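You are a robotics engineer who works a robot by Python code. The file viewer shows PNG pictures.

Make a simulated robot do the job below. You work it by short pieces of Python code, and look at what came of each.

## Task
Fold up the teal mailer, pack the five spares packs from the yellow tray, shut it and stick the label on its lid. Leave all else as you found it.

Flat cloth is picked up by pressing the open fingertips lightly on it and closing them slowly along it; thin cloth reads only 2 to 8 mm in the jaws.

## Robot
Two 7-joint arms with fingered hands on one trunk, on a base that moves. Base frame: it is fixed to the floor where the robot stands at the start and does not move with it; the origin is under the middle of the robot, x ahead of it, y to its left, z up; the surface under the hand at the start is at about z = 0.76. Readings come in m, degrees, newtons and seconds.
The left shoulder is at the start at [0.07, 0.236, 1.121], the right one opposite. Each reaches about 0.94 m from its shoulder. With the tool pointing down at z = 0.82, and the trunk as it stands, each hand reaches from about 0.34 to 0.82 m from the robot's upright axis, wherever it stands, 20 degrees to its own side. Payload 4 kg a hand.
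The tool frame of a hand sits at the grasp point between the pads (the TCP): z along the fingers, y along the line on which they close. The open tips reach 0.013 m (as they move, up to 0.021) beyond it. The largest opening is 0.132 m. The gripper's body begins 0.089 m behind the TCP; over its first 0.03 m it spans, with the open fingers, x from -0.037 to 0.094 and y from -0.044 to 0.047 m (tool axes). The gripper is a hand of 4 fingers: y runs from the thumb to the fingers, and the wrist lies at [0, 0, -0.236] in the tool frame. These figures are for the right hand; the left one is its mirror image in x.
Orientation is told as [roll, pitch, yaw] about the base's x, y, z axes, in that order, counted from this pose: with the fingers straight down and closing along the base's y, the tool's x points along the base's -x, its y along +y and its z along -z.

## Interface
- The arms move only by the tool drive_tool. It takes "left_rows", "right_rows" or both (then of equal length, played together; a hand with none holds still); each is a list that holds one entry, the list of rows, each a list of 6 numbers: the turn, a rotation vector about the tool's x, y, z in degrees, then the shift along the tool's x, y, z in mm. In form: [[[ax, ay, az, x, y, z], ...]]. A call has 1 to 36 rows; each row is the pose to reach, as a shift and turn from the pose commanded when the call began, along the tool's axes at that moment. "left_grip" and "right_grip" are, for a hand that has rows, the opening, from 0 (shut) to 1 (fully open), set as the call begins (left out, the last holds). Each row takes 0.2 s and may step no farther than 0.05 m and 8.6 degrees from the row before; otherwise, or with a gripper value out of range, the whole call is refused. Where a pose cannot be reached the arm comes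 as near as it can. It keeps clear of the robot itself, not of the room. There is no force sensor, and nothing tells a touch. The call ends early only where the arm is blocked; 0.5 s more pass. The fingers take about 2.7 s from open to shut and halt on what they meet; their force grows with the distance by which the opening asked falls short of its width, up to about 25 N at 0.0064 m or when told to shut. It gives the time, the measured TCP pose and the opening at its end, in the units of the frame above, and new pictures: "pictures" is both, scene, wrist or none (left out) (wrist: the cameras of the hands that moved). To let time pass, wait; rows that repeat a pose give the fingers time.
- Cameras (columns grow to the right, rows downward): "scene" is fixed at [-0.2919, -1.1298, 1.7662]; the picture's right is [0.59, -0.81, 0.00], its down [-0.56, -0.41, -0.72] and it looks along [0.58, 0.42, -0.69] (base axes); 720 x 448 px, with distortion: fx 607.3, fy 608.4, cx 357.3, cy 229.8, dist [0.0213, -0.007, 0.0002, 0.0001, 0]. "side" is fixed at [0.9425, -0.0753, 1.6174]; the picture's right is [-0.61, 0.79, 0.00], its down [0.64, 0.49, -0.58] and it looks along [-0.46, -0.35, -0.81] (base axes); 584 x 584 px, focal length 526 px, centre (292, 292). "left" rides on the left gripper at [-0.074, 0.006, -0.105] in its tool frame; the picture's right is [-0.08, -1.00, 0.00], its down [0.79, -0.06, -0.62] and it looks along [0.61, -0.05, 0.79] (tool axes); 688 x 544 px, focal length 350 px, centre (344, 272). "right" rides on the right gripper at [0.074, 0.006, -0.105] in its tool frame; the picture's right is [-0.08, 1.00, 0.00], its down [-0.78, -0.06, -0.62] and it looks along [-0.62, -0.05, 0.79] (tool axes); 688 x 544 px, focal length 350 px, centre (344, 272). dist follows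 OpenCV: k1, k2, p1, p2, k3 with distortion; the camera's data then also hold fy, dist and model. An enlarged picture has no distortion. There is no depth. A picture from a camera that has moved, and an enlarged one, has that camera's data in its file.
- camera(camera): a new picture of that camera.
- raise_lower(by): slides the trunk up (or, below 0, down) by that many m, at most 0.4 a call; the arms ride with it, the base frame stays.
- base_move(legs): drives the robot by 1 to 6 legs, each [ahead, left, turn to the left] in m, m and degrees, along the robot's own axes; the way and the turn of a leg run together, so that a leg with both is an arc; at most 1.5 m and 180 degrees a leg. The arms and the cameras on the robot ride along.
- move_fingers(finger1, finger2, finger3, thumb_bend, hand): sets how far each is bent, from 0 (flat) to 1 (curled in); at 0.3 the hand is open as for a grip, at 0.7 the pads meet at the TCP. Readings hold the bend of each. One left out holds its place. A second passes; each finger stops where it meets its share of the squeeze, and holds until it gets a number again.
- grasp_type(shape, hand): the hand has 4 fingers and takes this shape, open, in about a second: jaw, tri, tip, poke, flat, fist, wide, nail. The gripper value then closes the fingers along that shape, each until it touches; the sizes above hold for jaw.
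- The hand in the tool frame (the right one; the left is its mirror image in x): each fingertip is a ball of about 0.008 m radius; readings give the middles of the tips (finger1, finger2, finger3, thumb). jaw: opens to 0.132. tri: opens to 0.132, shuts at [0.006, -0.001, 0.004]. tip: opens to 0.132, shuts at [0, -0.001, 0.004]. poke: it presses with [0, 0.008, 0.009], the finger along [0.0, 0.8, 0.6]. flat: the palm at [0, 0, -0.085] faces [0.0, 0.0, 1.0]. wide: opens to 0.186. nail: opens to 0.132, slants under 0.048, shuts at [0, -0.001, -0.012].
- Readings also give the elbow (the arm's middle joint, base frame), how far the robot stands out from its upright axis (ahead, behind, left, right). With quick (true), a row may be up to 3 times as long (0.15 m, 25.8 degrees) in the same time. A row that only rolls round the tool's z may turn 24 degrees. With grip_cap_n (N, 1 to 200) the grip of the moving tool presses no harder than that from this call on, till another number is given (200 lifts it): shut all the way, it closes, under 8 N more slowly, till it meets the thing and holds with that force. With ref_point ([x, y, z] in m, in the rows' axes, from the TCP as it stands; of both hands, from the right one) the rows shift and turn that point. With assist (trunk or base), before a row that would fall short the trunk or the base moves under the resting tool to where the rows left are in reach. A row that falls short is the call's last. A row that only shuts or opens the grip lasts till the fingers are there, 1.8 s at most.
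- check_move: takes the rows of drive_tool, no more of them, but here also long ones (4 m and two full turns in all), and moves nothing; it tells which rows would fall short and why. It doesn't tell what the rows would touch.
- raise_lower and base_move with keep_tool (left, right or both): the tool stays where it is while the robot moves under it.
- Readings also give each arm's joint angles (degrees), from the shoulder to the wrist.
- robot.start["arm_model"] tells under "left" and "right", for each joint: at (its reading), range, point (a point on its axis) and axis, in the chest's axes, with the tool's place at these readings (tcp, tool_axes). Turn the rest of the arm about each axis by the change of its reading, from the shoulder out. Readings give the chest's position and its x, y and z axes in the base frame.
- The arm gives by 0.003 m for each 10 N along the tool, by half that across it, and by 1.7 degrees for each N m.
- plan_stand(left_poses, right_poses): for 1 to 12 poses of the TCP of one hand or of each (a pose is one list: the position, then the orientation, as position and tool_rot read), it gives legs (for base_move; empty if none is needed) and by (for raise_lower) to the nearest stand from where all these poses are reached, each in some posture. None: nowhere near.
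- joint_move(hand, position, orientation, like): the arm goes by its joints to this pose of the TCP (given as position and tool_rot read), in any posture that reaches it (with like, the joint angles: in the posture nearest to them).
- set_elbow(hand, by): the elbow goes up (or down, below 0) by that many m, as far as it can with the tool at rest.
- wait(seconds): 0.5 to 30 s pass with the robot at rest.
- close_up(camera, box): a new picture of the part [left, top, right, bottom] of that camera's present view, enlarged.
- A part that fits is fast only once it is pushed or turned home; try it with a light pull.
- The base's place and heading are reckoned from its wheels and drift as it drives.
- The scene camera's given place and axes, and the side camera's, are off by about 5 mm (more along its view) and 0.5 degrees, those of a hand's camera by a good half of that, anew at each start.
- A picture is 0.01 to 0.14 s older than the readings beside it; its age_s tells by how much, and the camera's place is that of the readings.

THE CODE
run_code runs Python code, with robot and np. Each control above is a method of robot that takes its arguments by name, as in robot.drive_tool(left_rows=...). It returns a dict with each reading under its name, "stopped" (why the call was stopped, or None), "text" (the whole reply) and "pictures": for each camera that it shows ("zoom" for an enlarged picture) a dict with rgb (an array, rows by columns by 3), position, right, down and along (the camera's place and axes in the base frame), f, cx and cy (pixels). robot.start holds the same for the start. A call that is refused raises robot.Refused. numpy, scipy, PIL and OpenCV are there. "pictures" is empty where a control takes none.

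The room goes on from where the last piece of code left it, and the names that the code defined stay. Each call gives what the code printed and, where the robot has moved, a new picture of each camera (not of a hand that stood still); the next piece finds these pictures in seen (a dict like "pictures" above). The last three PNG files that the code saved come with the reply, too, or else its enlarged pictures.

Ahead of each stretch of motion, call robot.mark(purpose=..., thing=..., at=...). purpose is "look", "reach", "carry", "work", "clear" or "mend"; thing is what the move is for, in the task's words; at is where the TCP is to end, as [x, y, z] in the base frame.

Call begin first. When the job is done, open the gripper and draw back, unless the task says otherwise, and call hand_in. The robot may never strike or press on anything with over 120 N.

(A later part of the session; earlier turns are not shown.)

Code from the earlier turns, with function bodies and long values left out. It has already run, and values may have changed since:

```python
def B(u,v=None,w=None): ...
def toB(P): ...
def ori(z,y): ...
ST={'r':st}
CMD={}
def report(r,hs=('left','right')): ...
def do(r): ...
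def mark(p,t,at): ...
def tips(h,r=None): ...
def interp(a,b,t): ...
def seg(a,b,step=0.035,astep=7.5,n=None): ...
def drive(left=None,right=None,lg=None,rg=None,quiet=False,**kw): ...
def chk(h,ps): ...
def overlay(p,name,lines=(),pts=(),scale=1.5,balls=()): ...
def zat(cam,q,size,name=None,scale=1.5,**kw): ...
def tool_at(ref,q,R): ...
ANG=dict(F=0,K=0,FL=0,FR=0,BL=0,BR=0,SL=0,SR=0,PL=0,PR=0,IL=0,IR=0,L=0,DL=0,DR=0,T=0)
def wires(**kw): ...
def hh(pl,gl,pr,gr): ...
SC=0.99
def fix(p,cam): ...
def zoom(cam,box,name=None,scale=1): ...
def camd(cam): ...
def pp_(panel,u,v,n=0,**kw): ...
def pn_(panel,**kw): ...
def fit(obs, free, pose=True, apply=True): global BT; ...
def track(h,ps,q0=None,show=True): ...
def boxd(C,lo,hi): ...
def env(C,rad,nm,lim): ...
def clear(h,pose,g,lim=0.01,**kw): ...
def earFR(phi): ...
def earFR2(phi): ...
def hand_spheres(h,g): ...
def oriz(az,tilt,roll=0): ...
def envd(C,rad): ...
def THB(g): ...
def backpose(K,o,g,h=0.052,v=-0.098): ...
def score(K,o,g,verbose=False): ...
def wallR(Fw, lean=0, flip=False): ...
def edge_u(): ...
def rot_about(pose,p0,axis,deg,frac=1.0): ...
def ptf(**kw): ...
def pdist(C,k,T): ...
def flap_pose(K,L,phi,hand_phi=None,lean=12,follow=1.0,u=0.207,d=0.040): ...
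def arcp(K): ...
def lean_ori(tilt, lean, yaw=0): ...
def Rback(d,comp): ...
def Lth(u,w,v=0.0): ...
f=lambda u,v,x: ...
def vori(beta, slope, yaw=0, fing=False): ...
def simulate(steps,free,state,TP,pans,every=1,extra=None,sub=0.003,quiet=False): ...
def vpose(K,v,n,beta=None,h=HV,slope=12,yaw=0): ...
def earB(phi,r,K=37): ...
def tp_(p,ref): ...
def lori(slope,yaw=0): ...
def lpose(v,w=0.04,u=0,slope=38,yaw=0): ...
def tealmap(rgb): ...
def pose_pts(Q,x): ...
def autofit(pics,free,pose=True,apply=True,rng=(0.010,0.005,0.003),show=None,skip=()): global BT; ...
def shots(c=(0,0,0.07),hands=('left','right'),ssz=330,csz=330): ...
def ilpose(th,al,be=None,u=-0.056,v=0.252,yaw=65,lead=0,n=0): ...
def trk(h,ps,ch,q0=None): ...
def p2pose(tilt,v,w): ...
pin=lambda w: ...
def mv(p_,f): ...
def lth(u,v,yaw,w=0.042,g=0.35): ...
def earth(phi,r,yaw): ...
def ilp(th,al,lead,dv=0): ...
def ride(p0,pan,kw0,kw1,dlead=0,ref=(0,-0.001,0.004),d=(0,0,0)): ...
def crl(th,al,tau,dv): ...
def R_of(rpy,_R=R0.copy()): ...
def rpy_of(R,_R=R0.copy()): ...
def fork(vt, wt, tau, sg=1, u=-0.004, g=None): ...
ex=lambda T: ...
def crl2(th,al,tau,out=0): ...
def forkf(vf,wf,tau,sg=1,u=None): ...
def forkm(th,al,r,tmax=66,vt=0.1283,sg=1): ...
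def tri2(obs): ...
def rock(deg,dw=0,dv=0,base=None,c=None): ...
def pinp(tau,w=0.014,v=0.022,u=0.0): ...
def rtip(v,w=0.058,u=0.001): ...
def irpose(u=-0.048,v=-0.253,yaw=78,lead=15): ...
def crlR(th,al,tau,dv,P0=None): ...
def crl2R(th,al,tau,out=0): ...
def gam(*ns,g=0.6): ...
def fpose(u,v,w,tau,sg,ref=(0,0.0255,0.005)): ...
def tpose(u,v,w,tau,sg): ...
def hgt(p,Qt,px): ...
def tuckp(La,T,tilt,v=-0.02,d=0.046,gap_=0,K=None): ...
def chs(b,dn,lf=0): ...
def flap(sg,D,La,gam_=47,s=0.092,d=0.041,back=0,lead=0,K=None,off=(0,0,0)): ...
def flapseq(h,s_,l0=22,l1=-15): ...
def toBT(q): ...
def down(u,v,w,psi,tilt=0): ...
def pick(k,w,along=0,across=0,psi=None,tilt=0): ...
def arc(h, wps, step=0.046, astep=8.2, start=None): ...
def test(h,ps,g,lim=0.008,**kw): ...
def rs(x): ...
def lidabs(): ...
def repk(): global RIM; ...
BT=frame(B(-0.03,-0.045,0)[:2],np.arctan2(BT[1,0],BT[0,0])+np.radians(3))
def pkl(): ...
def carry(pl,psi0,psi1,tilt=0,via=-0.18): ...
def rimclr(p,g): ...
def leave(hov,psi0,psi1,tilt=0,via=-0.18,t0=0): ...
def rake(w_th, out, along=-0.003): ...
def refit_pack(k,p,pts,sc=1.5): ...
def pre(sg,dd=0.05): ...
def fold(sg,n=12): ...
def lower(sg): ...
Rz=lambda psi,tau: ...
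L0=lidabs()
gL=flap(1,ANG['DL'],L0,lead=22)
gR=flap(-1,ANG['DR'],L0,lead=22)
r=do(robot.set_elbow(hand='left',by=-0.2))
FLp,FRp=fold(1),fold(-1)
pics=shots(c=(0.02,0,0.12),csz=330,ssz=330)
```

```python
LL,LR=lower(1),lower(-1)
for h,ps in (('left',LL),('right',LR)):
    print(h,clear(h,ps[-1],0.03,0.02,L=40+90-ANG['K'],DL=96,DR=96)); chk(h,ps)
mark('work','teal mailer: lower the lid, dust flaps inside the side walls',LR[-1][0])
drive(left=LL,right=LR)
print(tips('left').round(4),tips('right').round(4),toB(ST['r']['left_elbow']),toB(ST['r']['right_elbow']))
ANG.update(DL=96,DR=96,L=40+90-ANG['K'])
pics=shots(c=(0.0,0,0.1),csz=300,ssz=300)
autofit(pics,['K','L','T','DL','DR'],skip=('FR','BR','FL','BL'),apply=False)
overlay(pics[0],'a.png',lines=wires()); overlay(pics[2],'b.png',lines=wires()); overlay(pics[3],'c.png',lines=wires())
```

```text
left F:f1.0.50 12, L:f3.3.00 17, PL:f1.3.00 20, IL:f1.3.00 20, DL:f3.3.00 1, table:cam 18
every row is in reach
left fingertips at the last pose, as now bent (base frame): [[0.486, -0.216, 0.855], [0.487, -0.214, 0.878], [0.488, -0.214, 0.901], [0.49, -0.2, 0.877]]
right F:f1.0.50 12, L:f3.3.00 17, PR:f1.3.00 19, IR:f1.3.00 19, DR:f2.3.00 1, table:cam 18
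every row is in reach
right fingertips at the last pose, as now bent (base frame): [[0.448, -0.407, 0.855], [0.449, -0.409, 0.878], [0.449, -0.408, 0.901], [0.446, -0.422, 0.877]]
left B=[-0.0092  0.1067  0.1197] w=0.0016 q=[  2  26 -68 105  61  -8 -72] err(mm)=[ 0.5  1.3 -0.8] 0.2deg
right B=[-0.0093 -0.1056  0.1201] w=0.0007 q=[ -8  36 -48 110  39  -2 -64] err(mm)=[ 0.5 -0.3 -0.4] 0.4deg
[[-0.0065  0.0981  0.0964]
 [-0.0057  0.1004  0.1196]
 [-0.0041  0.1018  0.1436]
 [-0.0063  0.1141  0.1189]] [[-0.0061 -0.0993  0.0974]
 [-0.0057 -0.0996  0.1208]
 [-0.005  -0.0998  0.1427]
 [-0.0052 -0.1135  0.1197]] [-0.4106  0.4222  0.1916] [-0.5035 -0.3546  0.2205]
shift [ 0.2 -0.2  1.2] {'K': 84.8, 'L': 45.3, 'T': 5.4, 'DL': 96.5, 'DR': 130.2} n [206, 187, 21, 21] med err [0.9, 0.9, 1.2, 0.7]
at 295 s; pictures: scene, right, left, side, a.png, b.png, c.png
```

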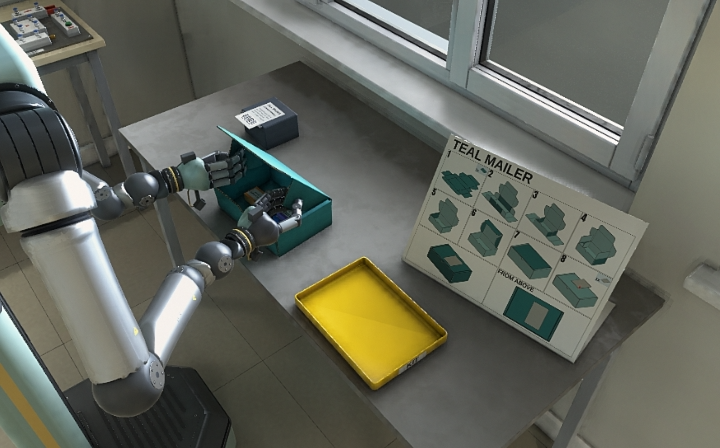

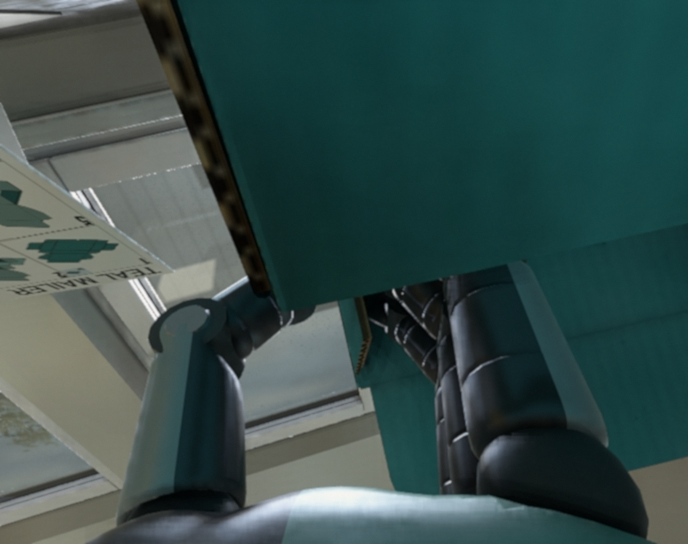

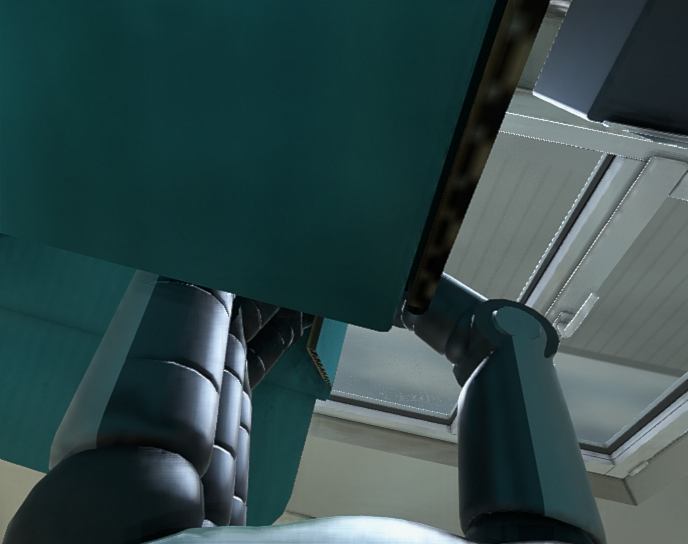

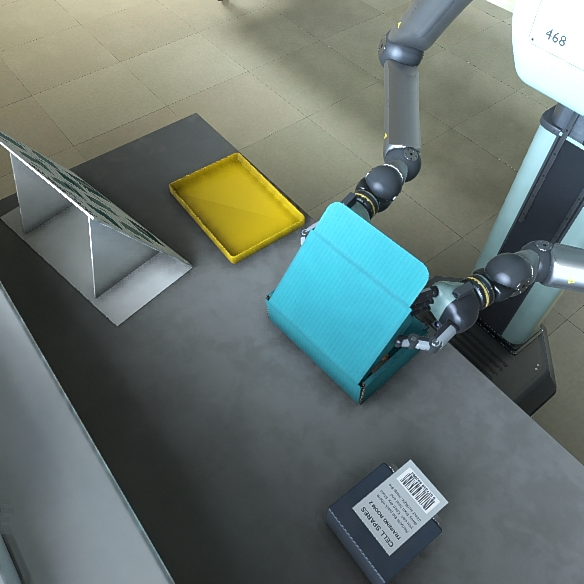

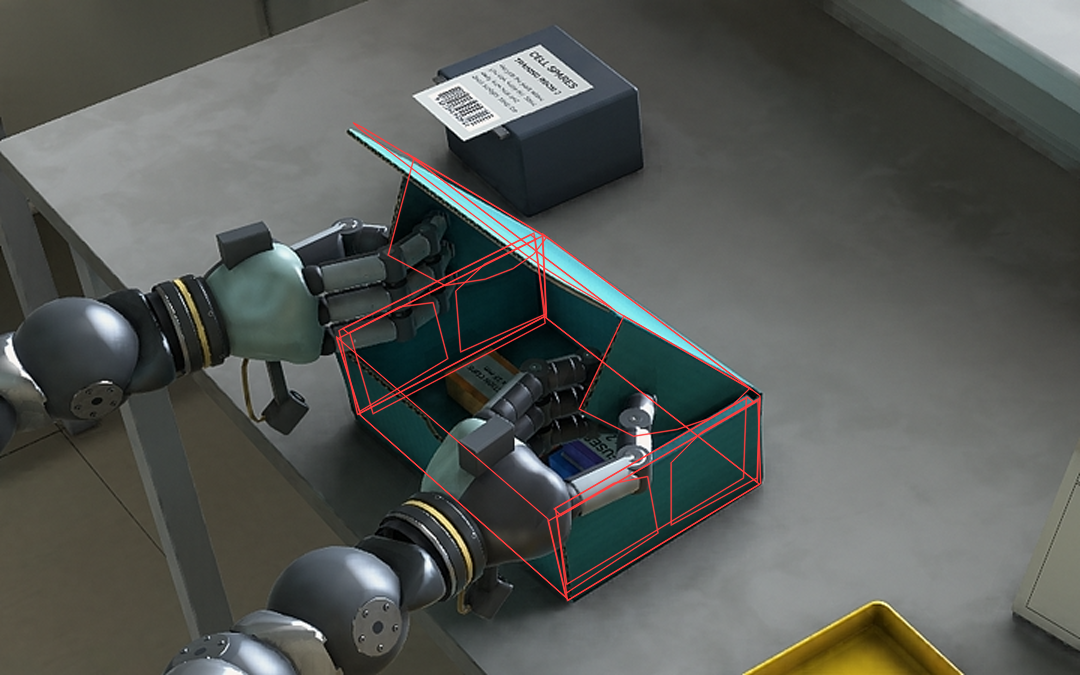

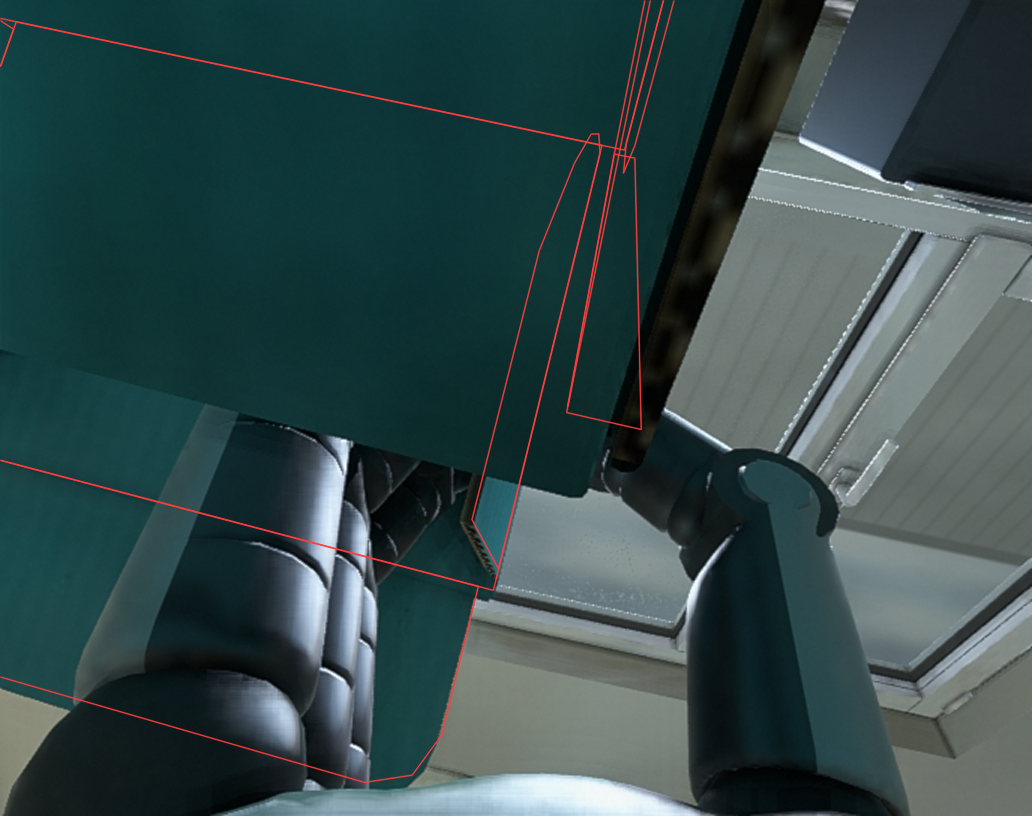

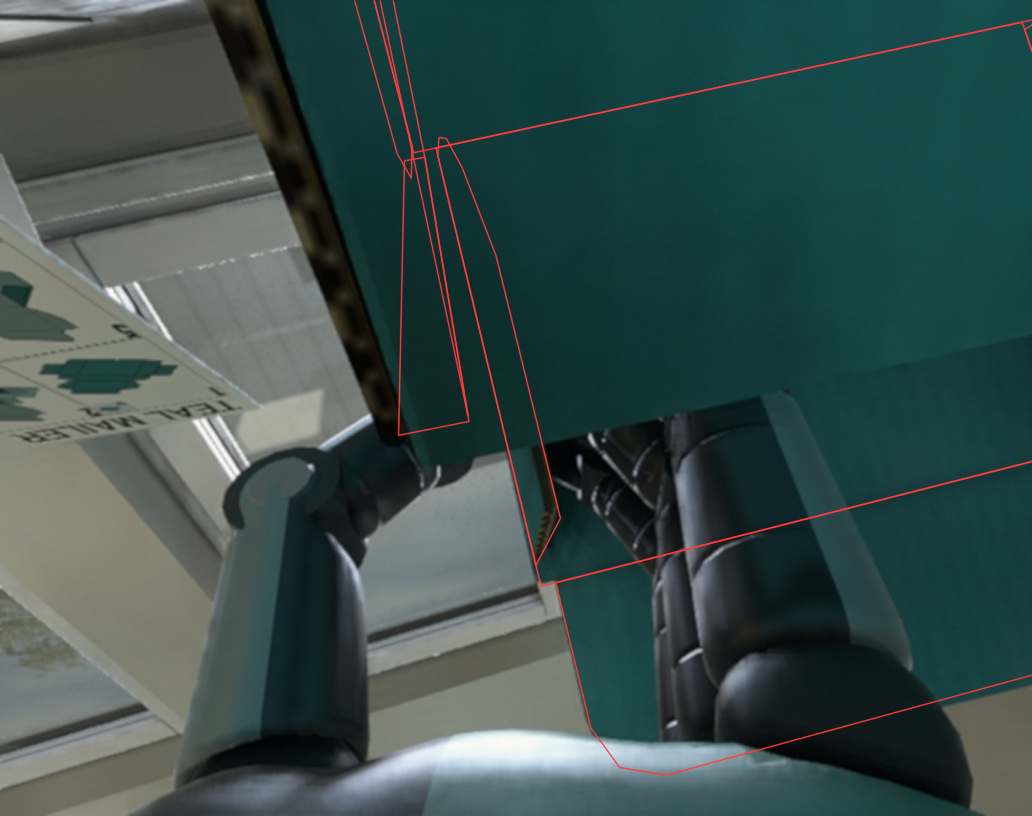

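```python
autofit(pics,['K','L','T'],skip=('FR','BR','FL','BL','DR','DL')); repk()
def rel(sg,dL,D):
    # from the commanded pinch: turn about the lid's hinge and ease the flap outward
    h='left' if sg>0 else 'right'; a=flap(sg,96,40,lead=-15); b=flap(sg,D,40+dL,lead=-15+(96-D)*0.6)
    return (CMD[h][0]+b[0]-a[0], b[1]@a[1].T@CMD[h][1])
eL,eR=rel(1,2,88),rel(-1,2,88)
kwm=dict(L=42+90-ANG['K'],DL=87,DR=87)
print(clear('left',eL,0.03,0.02,**kwm),'|',clear('right',eR,0.25,0.02,**kwm))
VT=0.012
def tk(La,T,tilt,gap_=0,v=None):
    d=0.053-0.0083*np.radians((La+T-47)-(tilt-22)); return tuckp(La,T,tilt,VT if v is None else v,d,gap_)
hov=tk(42,5,22,0.014); print(toB(hov[0]))
e=toB(eR[0]); I=lambda t:interp(eR,hov,t)[1]
psR=arc('right',[(B(e+[-0.035,-0.004,0.004]),eR[1]),(B(e+[-0.075,-0.012,0.02]),I(0.08)),(B(-0.135,-0.10,0.20),I(0.4)),(B(-0.115,-0.04,0.275),I(0.75)),(B(toB(hov[0])+[0.004,-0.005,0.022]),I(0.97)),hov],start=eR,astep=8.5)
for i,p in enumerate(psR): print(i,toB(p[0]).round(3),clear('right',p,0.26,0.012,**kwm),hh(eL,0.03,p,0.26))
T1=[tk(42,T,22+(T-5)*0.16) for T in (5,13,21,29,37,45,53,61,68)]
for p,T in zip(T1[::2],(5,21,37,53,68)): print(T,toB(p[0]).round(3),clear('right',p,0.26,0.008,T=T,**kwm),'|',clear('left',eL,0.03,0.015,T=T,**kwm),hh(eL,0.03,p,0.26))
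o=track('right',[eR]+psR+T1); print([x[0].round().astype(int).tolist() for x in o[::4]]); chk('right',[eR]+psR+T1)
```

```text
shift [ 0.2 -0.1  1.2] {'K': 84.9, 'L': 45.2, 'T': 4.6} n [184, 169, 17, 17] med err [1.1, 1.0, 1.1, 0.6]
F:f1.0.50 4, L:f3.3.00 18, FL:f1.0.25 16, SL:f1.3.00 16, PL:f1.3.00 11, IL:f1.3.00 11, DL:th.3.00 1, table:cam 13 | F:f1.0.50 4, DR:th.3.00 15, table:cam 12
[-0.0658  0.012   0.2401]
0 [-0.046 -0.114  0.121] F:f1.1.50 7 f3.1.00-f3.1.25 144
1 [-0.081 -0.121  0.132]  f2.1.00-f1.2.00 157
2 [-0.099 -0.124  0.146]  palm-f1.1.00 156
3 [-0.113 -0.121  0.16 ]  palm-f1.1.00 153
4 [-0.124 -0.115  0.173]  palm-f1.1.00 150
5 [-0.132 -0.108  0.187]  palm-f1.1.00 148
6 [-0.135 -0.099  0.201]  wr-cam 144
7 [-0.135 -0.089  0.219]  wr-cam 139
8 [-0.132 -0.078  0.239]  wr-cam 143
9 [-0.127 -0.065  0.257]  f3.0.75-f1.3.00 154
10 [-0.121 -0.052  0.271]  f3.0.75-f1.3.00 154
11 [-0.114 -0.038  0.275]  f3.0.75-f1.3.00 150
12 [-0.096 -0.023  0.274]  f3.1.00-f1.3.00 139
13 [-0.073 -0.007  0.27 ]  f3.1.00-f1.3.00 130
14 [-0.062  0.007  0.262]  f3.1.00-th.3.00 116
15 [-0.066  0.012  0.24 ]  f3.1.00-th.3.00 97
5 [-0.075  0.012  0.23 ] T:f2.3.00 -1 | F:f1.0.50 4, PL:f1.3.00 11, IL:f1.3.00 11, DL:th.3.00 1, table:cam 13 f3.1.00-f1.3.00 88
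21 [-0.084  0.012  0.217] T:f2.3.00 -1 | F:f1.0.50 4, PL:f1.3.00 11, IL:f1.3.00 11, DL:th.3.00 1, table:cam 13 f3.1.00-f1.3.00 77
37 [-0.089  0.012  0.203] T:f1.3.00 -1 | F:f1.0.50 4, PL:f1.3.00 11, IL:f1.3.00 11, DL:th.3.00 1, table:cam 13 f3.1.00-f1.3.00 66
53 [-0.09   0.012  0.189] T:f2.3.00 -0 | F:f1.0.50 4, PL:f1.3.00 11, IL:f1.3.00 11, DL:th.3.00 1, table:cam 13 f3.1.00-f1.3.00 56
68 [-0.087  0.012  0.176] T:f1.3.00 -0 | F:f1.0.50 4, PL:f1.3.00 11, IL:f1.3.00 11, DL:th.3.00 1, table:cam 13 f3.1.00-f1.3.00 48
right max err 335.6 min margin 0 end q [  -9.  -23.  -35.  128.   84.  -39. -106.] elbow [-0.49 -0.01  0.2 ]
[[-8, 38, -48, 109, 39, 0, -68], [-24, 38, -49, 132, 53, -14, -72], [-24, 0, -52, 144, 77, -31, -109], [-14, -23, -51, 143, 84, -17, -141], [16, -23, -33, 117, 84, -5, -132], [1, -23, -36, 126, 84, -19, -127], [-8, -23, -35, 128, 84, -36, -112]]
right hand would fall short: row 8, 9, 10, 11, 12, 13, 14, 15, 16, 17, 18, 19, 20, 21, 22, 23, 24, 25, 26 (row 8: the arm would meet the robot's body; short by 0.016 m and 7.0 degrees; another posture of the arm reaches the last pose; with assist the robot looks for a place from which the rows are in reach)
right fingertips at the last pose, as now bent (base frame): [[0.4, -0.263, 0.931], [0.397, -0.286, 0.931], [0.393, -0.309, 0.933], [0.384, -0.284, 0.927]]
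at 295 s; pictures: scene, side
```

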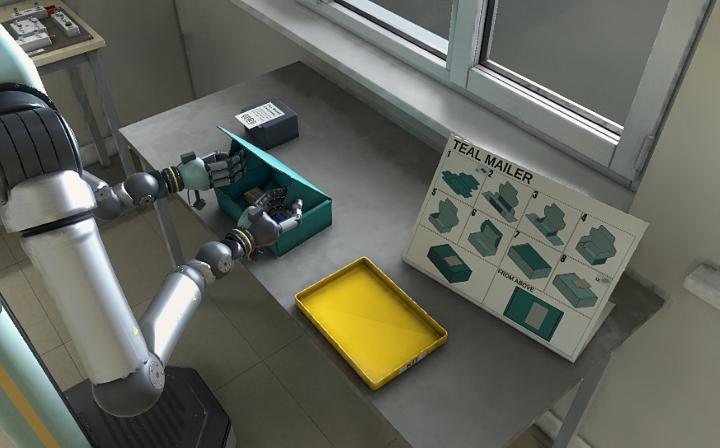

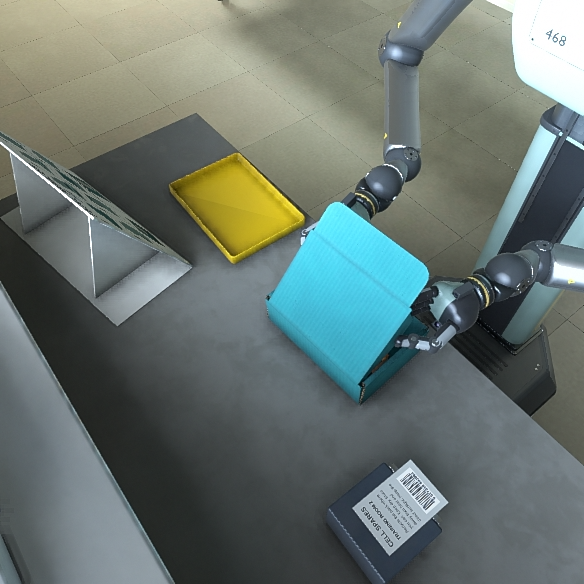

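```python
GT=0.8; REFT=(0,0.008+0.066*GT-0.0005,0.005)
def tuckq(La,T,tilt,v,d,gap_=0,K=None):
    K=ANG['K'] if K is None else K
    X=ptf(K=K,L=La+90-K,T=T)['T']; q=X[0]@np.array([0.309*SC+d,v,-0.0093-gap_])+X[1]; t=np.radians(tilt)
    R=ori([np.sin(t),0,-np.cos(t)],[-np.cos(t),0,-np.sin(t)]); return (tool_at(REFT,q,R),R)
TL0=8
def tk(La,T,tilt,gap_=0,v=None):
    d=0.054-0.0083*np.radians((La+T-47)-(tilt-TL0)); return tuckq(La,T,tilt,VT if v is None else v,d,gap_)
hov=tk(42,5,TL0,0.014); print(toB(hov[0]))
o1=ori([0.72,0.58,-0.38],[-0.63,0.78,0]); o2=ori([0.42,0.55,-0.72],[-0.88,0.45,-0.15]); o3=interp((0*e,o2),(0*e,hov[1]),0.7)[1]
psR=arc('right',[(B(e+[-0.03,-0.006,0.005]),eR[1]),(B(e+[-0.07,-0.022,0.02]),interp(eR,(e,o1),0.4)[1]),(B(-0.10,-0.175,0.185),o1),(B(-0.07,-0.15,0.262),o2),(B(-0.015,-0.06,0.283),o3),(B(toB(hov[0])+[0.004,-0.008,0.022]),hov[1]),hov],start=eR,astep=8.5)
for i,p in enumerate(psR): print(i,toB(p[0]).round(3),clear('right',p,0.26 if i<2 else GT,0.012,**kwm),hh(eL,0.03,p,GT))
T1=[tk(42,T,TL0+(T-5)*0.11) for T in (5,13,21,29,37,45,53,61,68)]
for p,T in zip(T1[::2],(5,21,37,53,68)): print(T,toB(p[0]).round(3),clear('right',p,GT,0.008,T=T,**kwm),hh(eL,0.03,p,GT))
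S2=[(43,78),(45,88),(48,96),(53,101),(59,102),(65,102),(70,101),(74,99)]
T2=[tk(L,T,15+i*1.5) for i,(L,T) in enumerate(S2)]
for p,(L,T) in zip(T2,S2): print(L,T,toB(p[0]).round(3),clear('right',p,GT,0.012,T=T,L=L+90-ANG['K'],DL=87,DR=87))
o=track('right',[eR]+psR+T1+T2); print([x[0].round().astype(int).tolist() for x in o[::4]]); chk('right',[eR]+psR+T1[::2]+T2[1::2])
```

```text
[0.0185 0.012  0.2592]
0 [-0.047 -0.118  0.123] F:f1.1.50 9 f3.1.00-f3.3.00 123
1 [-0.074 -0.127  0.131]  f3.1.00-f3.3.00 134
2 [-0.087 -0.136  0.141]  f3.1.00-f3.3.00 149
3 [-0.096 -0.157  0.158]  f3.1.00-f3.3.00 176
4 [-0.1   -0.174  0.18 ]  f3.1.00-f3.3.00 202
5 [-0.098 -0.173  0.203]  f3.1.00-f3.3.00 211
6 [-0.091 -0.168  0.225]  f3.1.00-f3.3.00 214
7 [-0.083 -0.161  0.244]  f3.1.00-f3.3.00 215
8 [-0.073 -0.153  0.259]  f3.1.00-f3.3.00 214
9 [-0.062 -0.141  0.268]  f3.1.00-f3.3.00 207
10 [-0.05  -0.12   0.275]  f3.1.00-f3.3.00 194
11 [-0.035 -0.095  0.28 ]  f3.1.00-f3.3.00 177
12 [-0.019 -0.066  0.283]  f3.1.00-f3.3.00 159
13 [ 0.002 -0.035  0.283]  f3.1.00-f3.3.00 140
14 [0.023 0.003 0.281]  f3.1.00-f3.3.00 123
15 [0.018 0.012 0.259]  f3.1.00-f3.3.00 99
5 [0.009 0.012 0.249] T:f1.3.00 -0 f3.1.00-f3.3.00 89
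21 [-0.     0.012  0.239] T:f2.3.00 -0 f3.1.00-f3.3.00 78
37 [-0.006  0.012  0.228] T:f1.3.00 -0 f3.1.00-f3.3.00 67
53 [-0.008  0.012  0.216] T:f1.3.00 -0 f3.1.00-f3.3.00 56
68 [-0.006  0.012  0.205] T:f2.3.00 0 f3.1.00-f3.3.00 48
43 78 [-0.005  0.012  0.196] T:f1.3.00 0
45 88 [-0.004  0.012  0.186] T:f2.3.00 0
48 96 [-0.004  0.012  0.176] T:f2.3.00 0
53 101 [-0.008  0.012  0.163] T:f1.3.00 0
59 102 [-0.013  0.012  0.149] T:f2.3.00 0
65 102 [-0.017  0.012  0.135] T:f2.3.00 0
70 101 [-0.021  0.012  0.123] F:f2.3.00 10, T:f1.3.00 0
74 99 [-0.023  0.012  0.114] F:f1.3.00 1, T:f2.3.00 0
right max err 0.0 min margin 4 end q [  94.   13. -116.  111.  -66.  -30.    1.] elbow [-0.14 -0.24  0.52]
[[-8, 38, -48, 109, 39, 0, -68], [-13, 75, -46, 129, 26, -4, -48], [8, 87, -23, 134, -31, 1, -25], [83, 51, -71, 122, -80, -2, -13], [112, 13, -110, 95, -72, 12, -12], [112, 13, -113, 103, -67, 6, -6], [110, 14, -114, 106, -66, -1, -3], [104, 14, -115, 107, -65, -10, -2], [96, 13, -116, 110, -65, -27, 0]]
every row is in reach
right fingertips at the last pose, as now bent (base frame): [[0.448, -0.319, 0.865], [0.451, -0.296, 0.865], [0.454, -0.273, 0.865], [0.462, -0.298, 0.873]]
at 295 s; pictures: scene, side
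```

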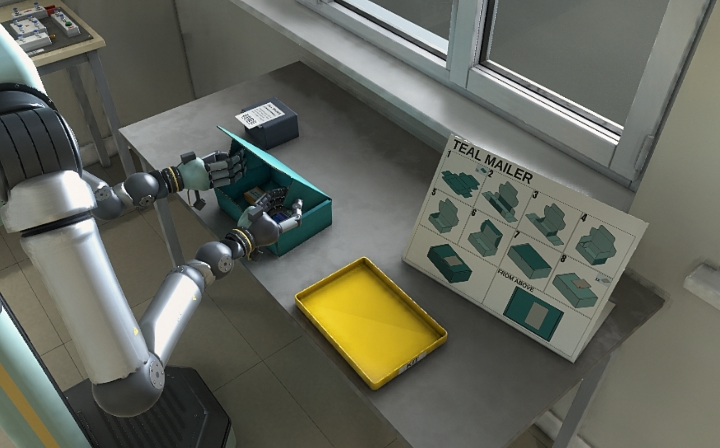

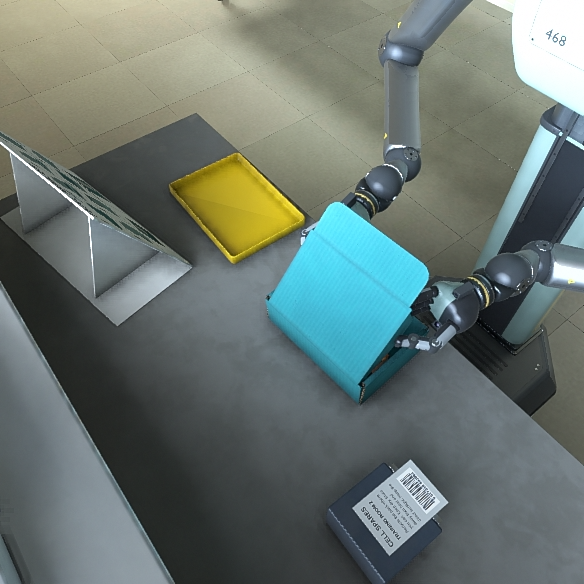

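```python
eL,eR=rel(1,1,88),rel(-1,1,88)
mark('work','teal mailer: let the dust flaps rest against the side walls',eR[0])
drive(left=[eL],right=[eR])
mark('clear','teal mailer: right dust flap',eR[0])
drive(right=[eR],rg=0.2)
print(tips('left').round(4),tips('right').round(4))
ANG.update(DL=88,DR=86,L=41+90-ANG['K'])
p=zat('scene',(0.03,-0.11,0.09),90,'a.png');p=zat('side',(0.03,0.11,0.09),110,'b.png'); gam('a.png','b.png')
```

```text
left B=[-0.0083  0.1112  0.1177] w=0.0019 q=[  3  29 -70 106  61  -9 -76] err(mm)=[ 0.3 -0.2 -1. ] 0.3deg
right B=[-0.0135 -0.1101  0.1178] w=0.0003 q=[ -8  38 -48 110  38  -2 -68] err(mm)=[-0.4  0.7 -0.9] 0.4deg
right B=[-0.0134 -0.1099  0.1181] w=0.0261 q=[ -8  38 -48 110  38  -2 -68] err(mm)=[-0.2  0.9 -0.6] 0.1deg
[[-0.0056  0.1048  0.0942]
 [-0.005   0.1048  0.1175]
 [-0.0035  0.1038  0.1416]
 [-0.005   0.1186  0.1181]] [[-0.0119 -0.0893  0.0942]
 [-0.012  -0.0888  0.1173]
 [-0.0112 -0.0869  0.1412]
 [-0.0048 -0.1312  0.118 ]]
at 298 s; pictures: scene, right, left, side, a.png, b.png
```

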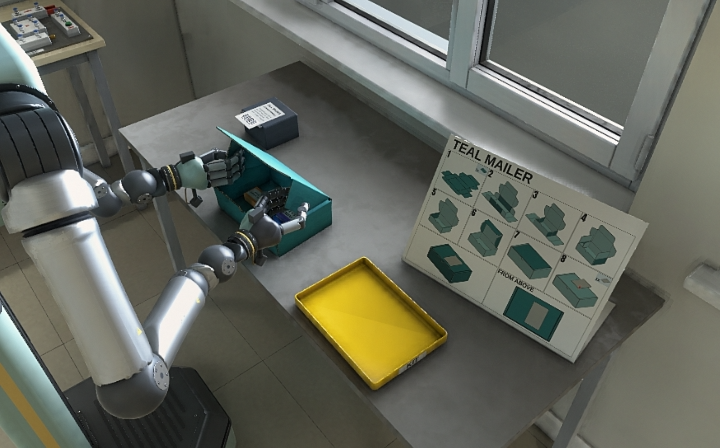

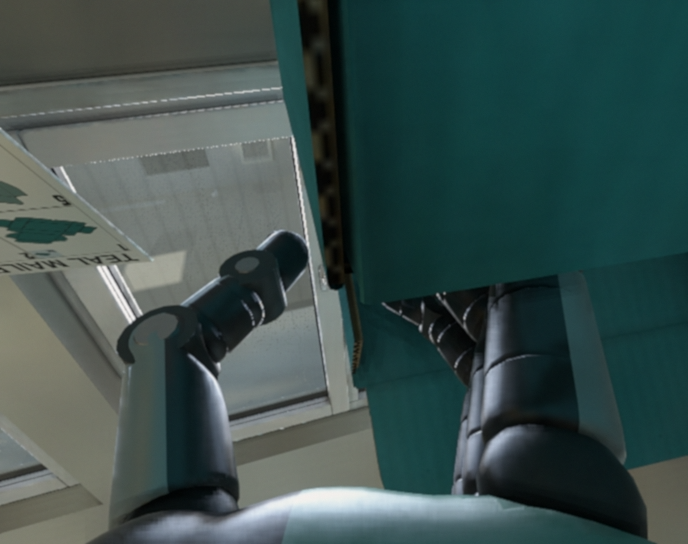

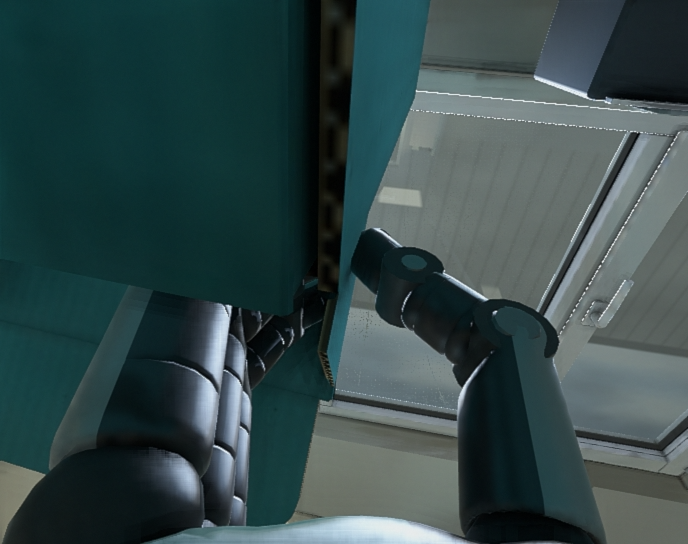

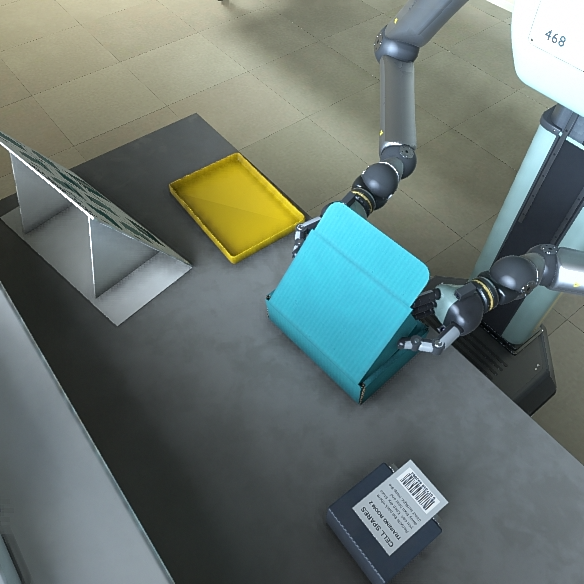

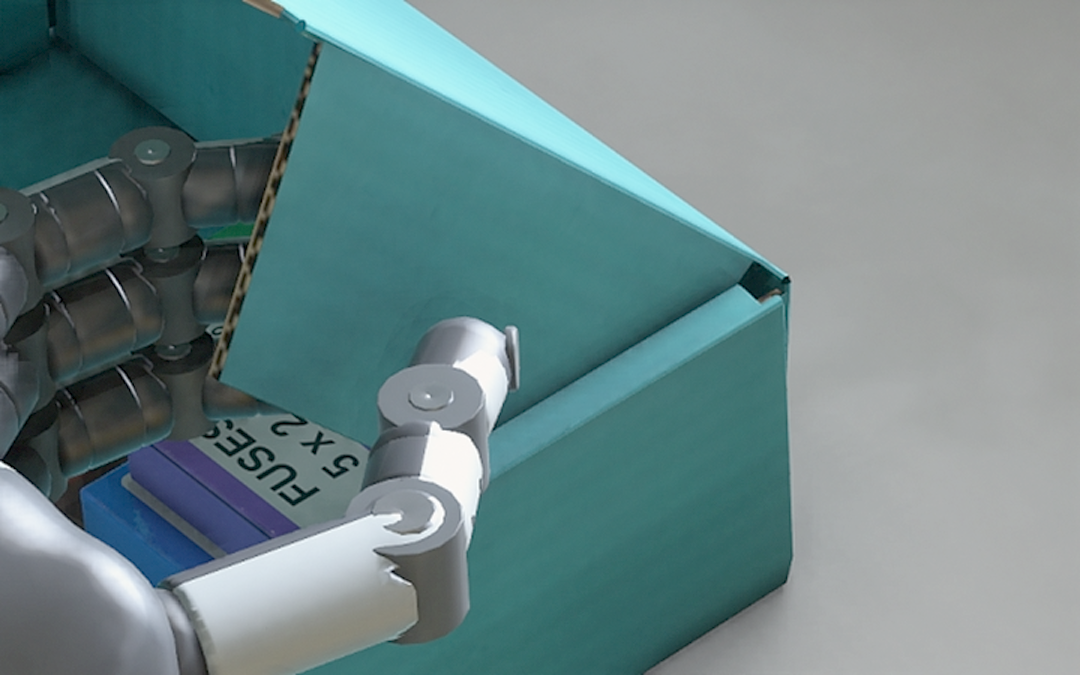

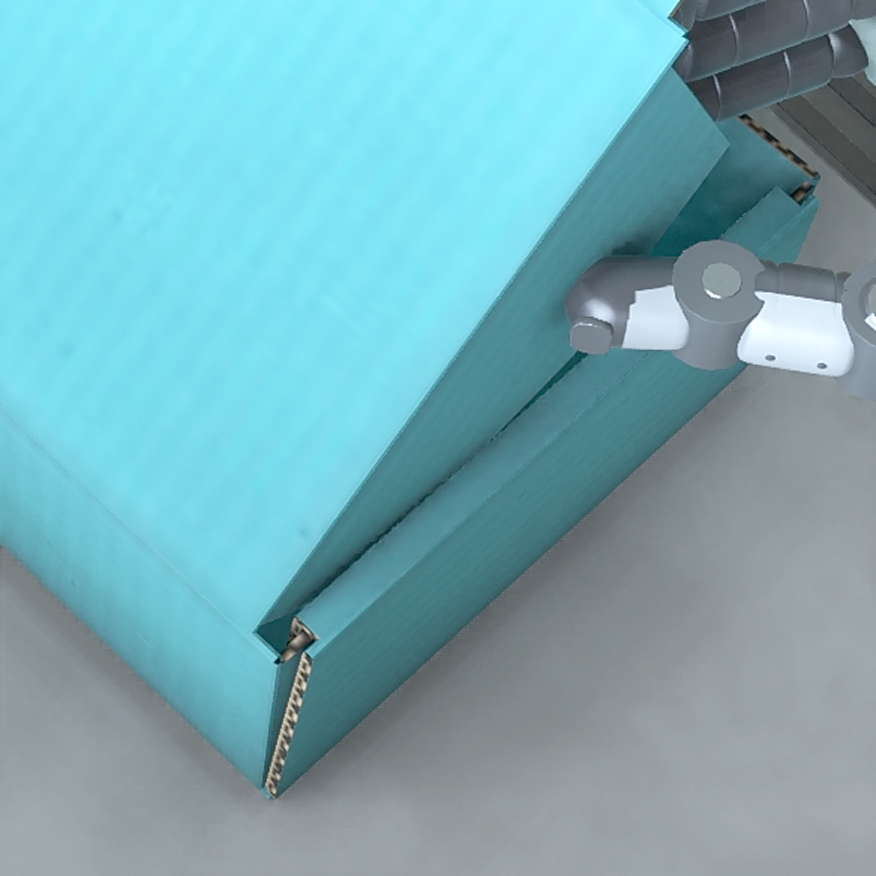

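```python
kwm=dict(L=41+90-ANG['K'],DL=87,DR=87)
hov=tk(41,4.6,TL0,0.014); e=toB(eR[0])
psR=arc('right',[(B(e+[-0.03,-0.004,0.006]),eR[1]),(B(e+[-0.07,-0.02,0.022]),interp(eR,(e,o1),0.4)[1]),(B(-0.10,-0.175,0.185),o1),(B(-0.07,-0.15,0.264),o2),(B(-0.015,-0.06,0.287),o3),(B(toB(hov[0])+[0.004,-0.008,0.022]),hov[1]),hov],astep=8.5)
test('right',psR[2:],GT,0.012,**kwm) ; chk('right',psR)
mark('reach',"teal mailer: the lid's tuck flap",hov[0]); drive(right=psR,rg=GT)
print(tips('right').round(4),toB(ST['r']['right_elbow']))
pics=shots(c=(0.0,0,0.12),csz=300,ssz=300)
autofit(pics,['K','L','T'],skip=('FR','BR','FL','BL','DR','DL')); repk(); print(lidabs())
overlay(pics[0],'a.png',lines=wires()); overlay(pics[3],'c.png',lines=wires())
```

```text
14 rows, max step [ 0.082 16.322]
right max err 0.0 min margin 4 end q [ 112.   12. -110.   95.  -71.   12.  -13.] elbow [-0.15 -0.23  0.63]
every row is in reach
right fingertips at the last pose, as now bent (base frame): [[0.474, -0.323, 1.011], [0.478, -0.301, 1.011], [0.482, -0.278, 1.011], [0.521, -0.308, 1.018]]
right B=[0.0247 0.0124 0.2619] w=0.1038 q=[ 108   13 -104   94  -77    9  -14] err(mm)=[3.  0.4 0.2] 0.0deg
[[-0.034  -0.0099  0.2479]
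 [-0.0338  0.0128  0.2471]
 [-0.0348  0.0343  0.2481]
 [ 0.0858  0.0134  0.2667]] [-0.1463 -0.2393  0.6161]
shift [-1.3  1.4 -0.2] {'K': 84.6, 'L': 46.4, 'T': 4.2} n [208, 154, 32, 76] med err [1.1, 1.3, 1.1, 0.6]
41.01228546745412
at 302 s; pictures: scene, right, side, a.png, c.png
```

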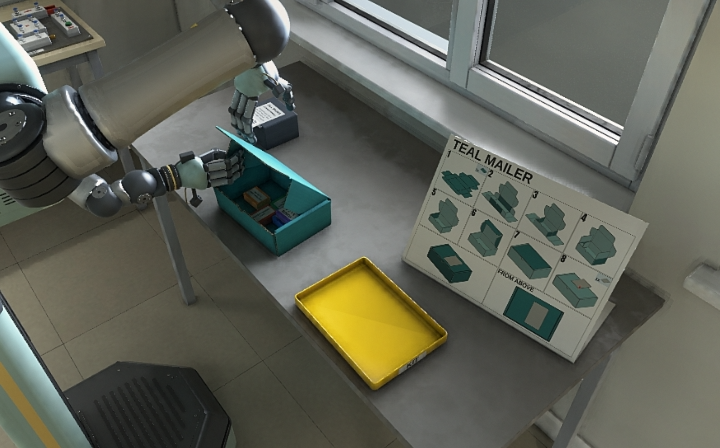

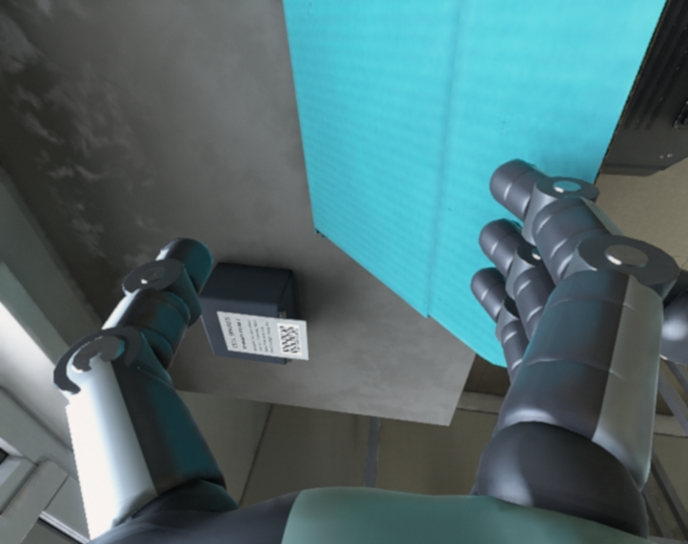

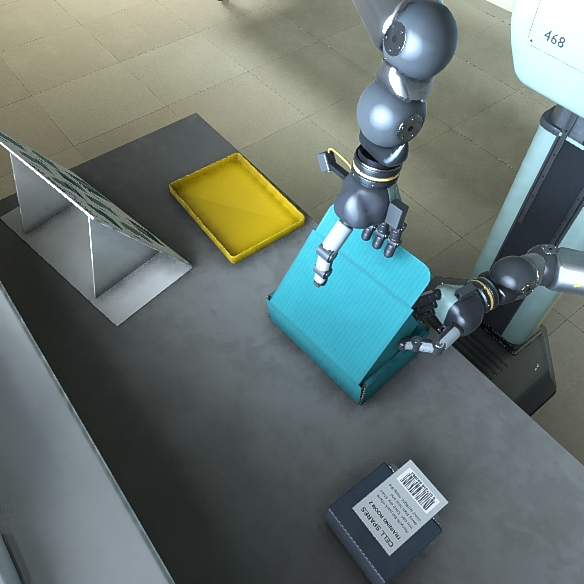

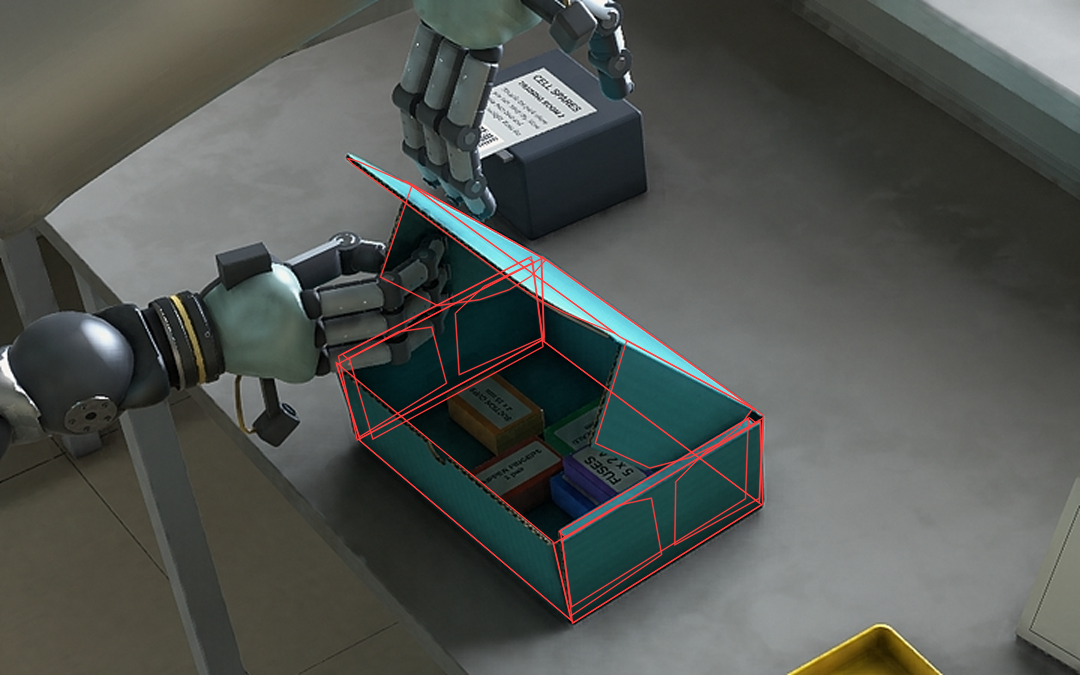

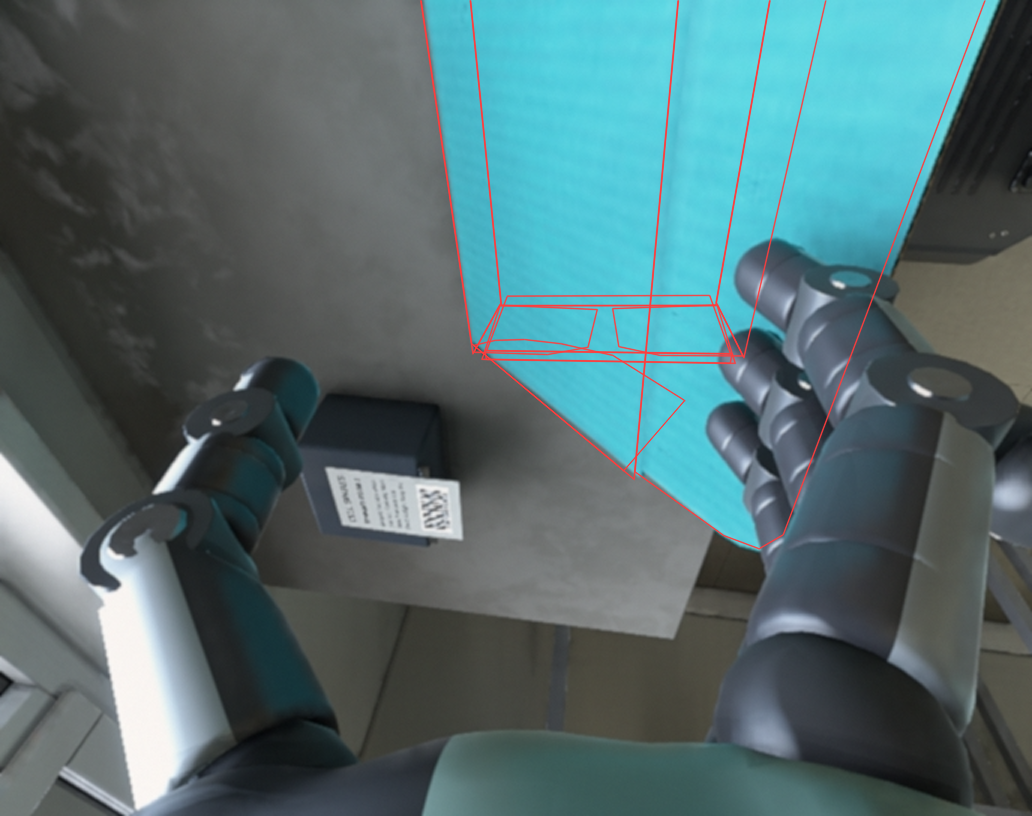

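```python
zlab_r=zoom('right',[185,245,335,385]); overlay(zlab_r,'lab_r.png')
OFFR=-BT[:3,0]*0.0025
T1=[tk(41,T,TL0+(T-5)*0.11) for T in (4,12,21,30,39,48,57,65,71)]; T1=[(p[0]+OFFR,p[1]) for p in T1]
mark('work','teal mailer: fold the tuck flap',T1[-1][0]); drive(right=T1)
print(tips('right').round(4),tips('left').round(4)); report(ST['r'])
ANG['T']=62
pics=shots(c=(0.0,0,0.12),csz=300,ssz=300)
autofit(pics,['K','L','T'],skip=('FR','BR','FL','BL','DR','DL'),rng=(0.015,0.008,0.004)); repk(); print(lidabs())
overlay(pics[0],'a.png',lines=wires()); overlay(pics[3],'c.png',lines=wires())
```

```text
right B=[-0.0064  0.0122  0.2083] w=0.1061 q=[ 108   14 -113  107  -67   -3   -2] err(mm)=[-0.3  0.2  2.3] 0.7deg
[[-0.0645 -0.0103  0.1868]
 [-0.0627  0.0127  0.1869]
 [-0.0646  0.0351  0.1875]
 [ 0.0543  0.012   0.2211]] [[-0.0056  0.1063  0.0943]
 [-0.004   0.106   0.1169]
 [-0.0046  0.1047  0.1399]
 [-0.0034  0.1206  0.117 ]]
left B=[-0.0076  0.1122  0.1171] w=0.0013 q=[  3  29 -70 106  61  -8 -76] err(mm)=[ 0.1  2.2 -1.6] 0.3deg
right B=[-0.0064  0.0122  0.2083] w=0.1061 q=[ 108   14 -113  107  -67   -3   -2] err(mm)=[-0.3  0.2  2.3] 0.7deg
shift [ 1.8  1.  -1.5] {'K': 82.5, 'L': 52.9, 'T': 48.5} n [196, 157, 21, 76] med err [0.7, 0.5, 1.2, 1.1]
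45.44997356288894
at 304 s; pictures: scene, right, left, side, lab_r.png, a.png, c.png
```

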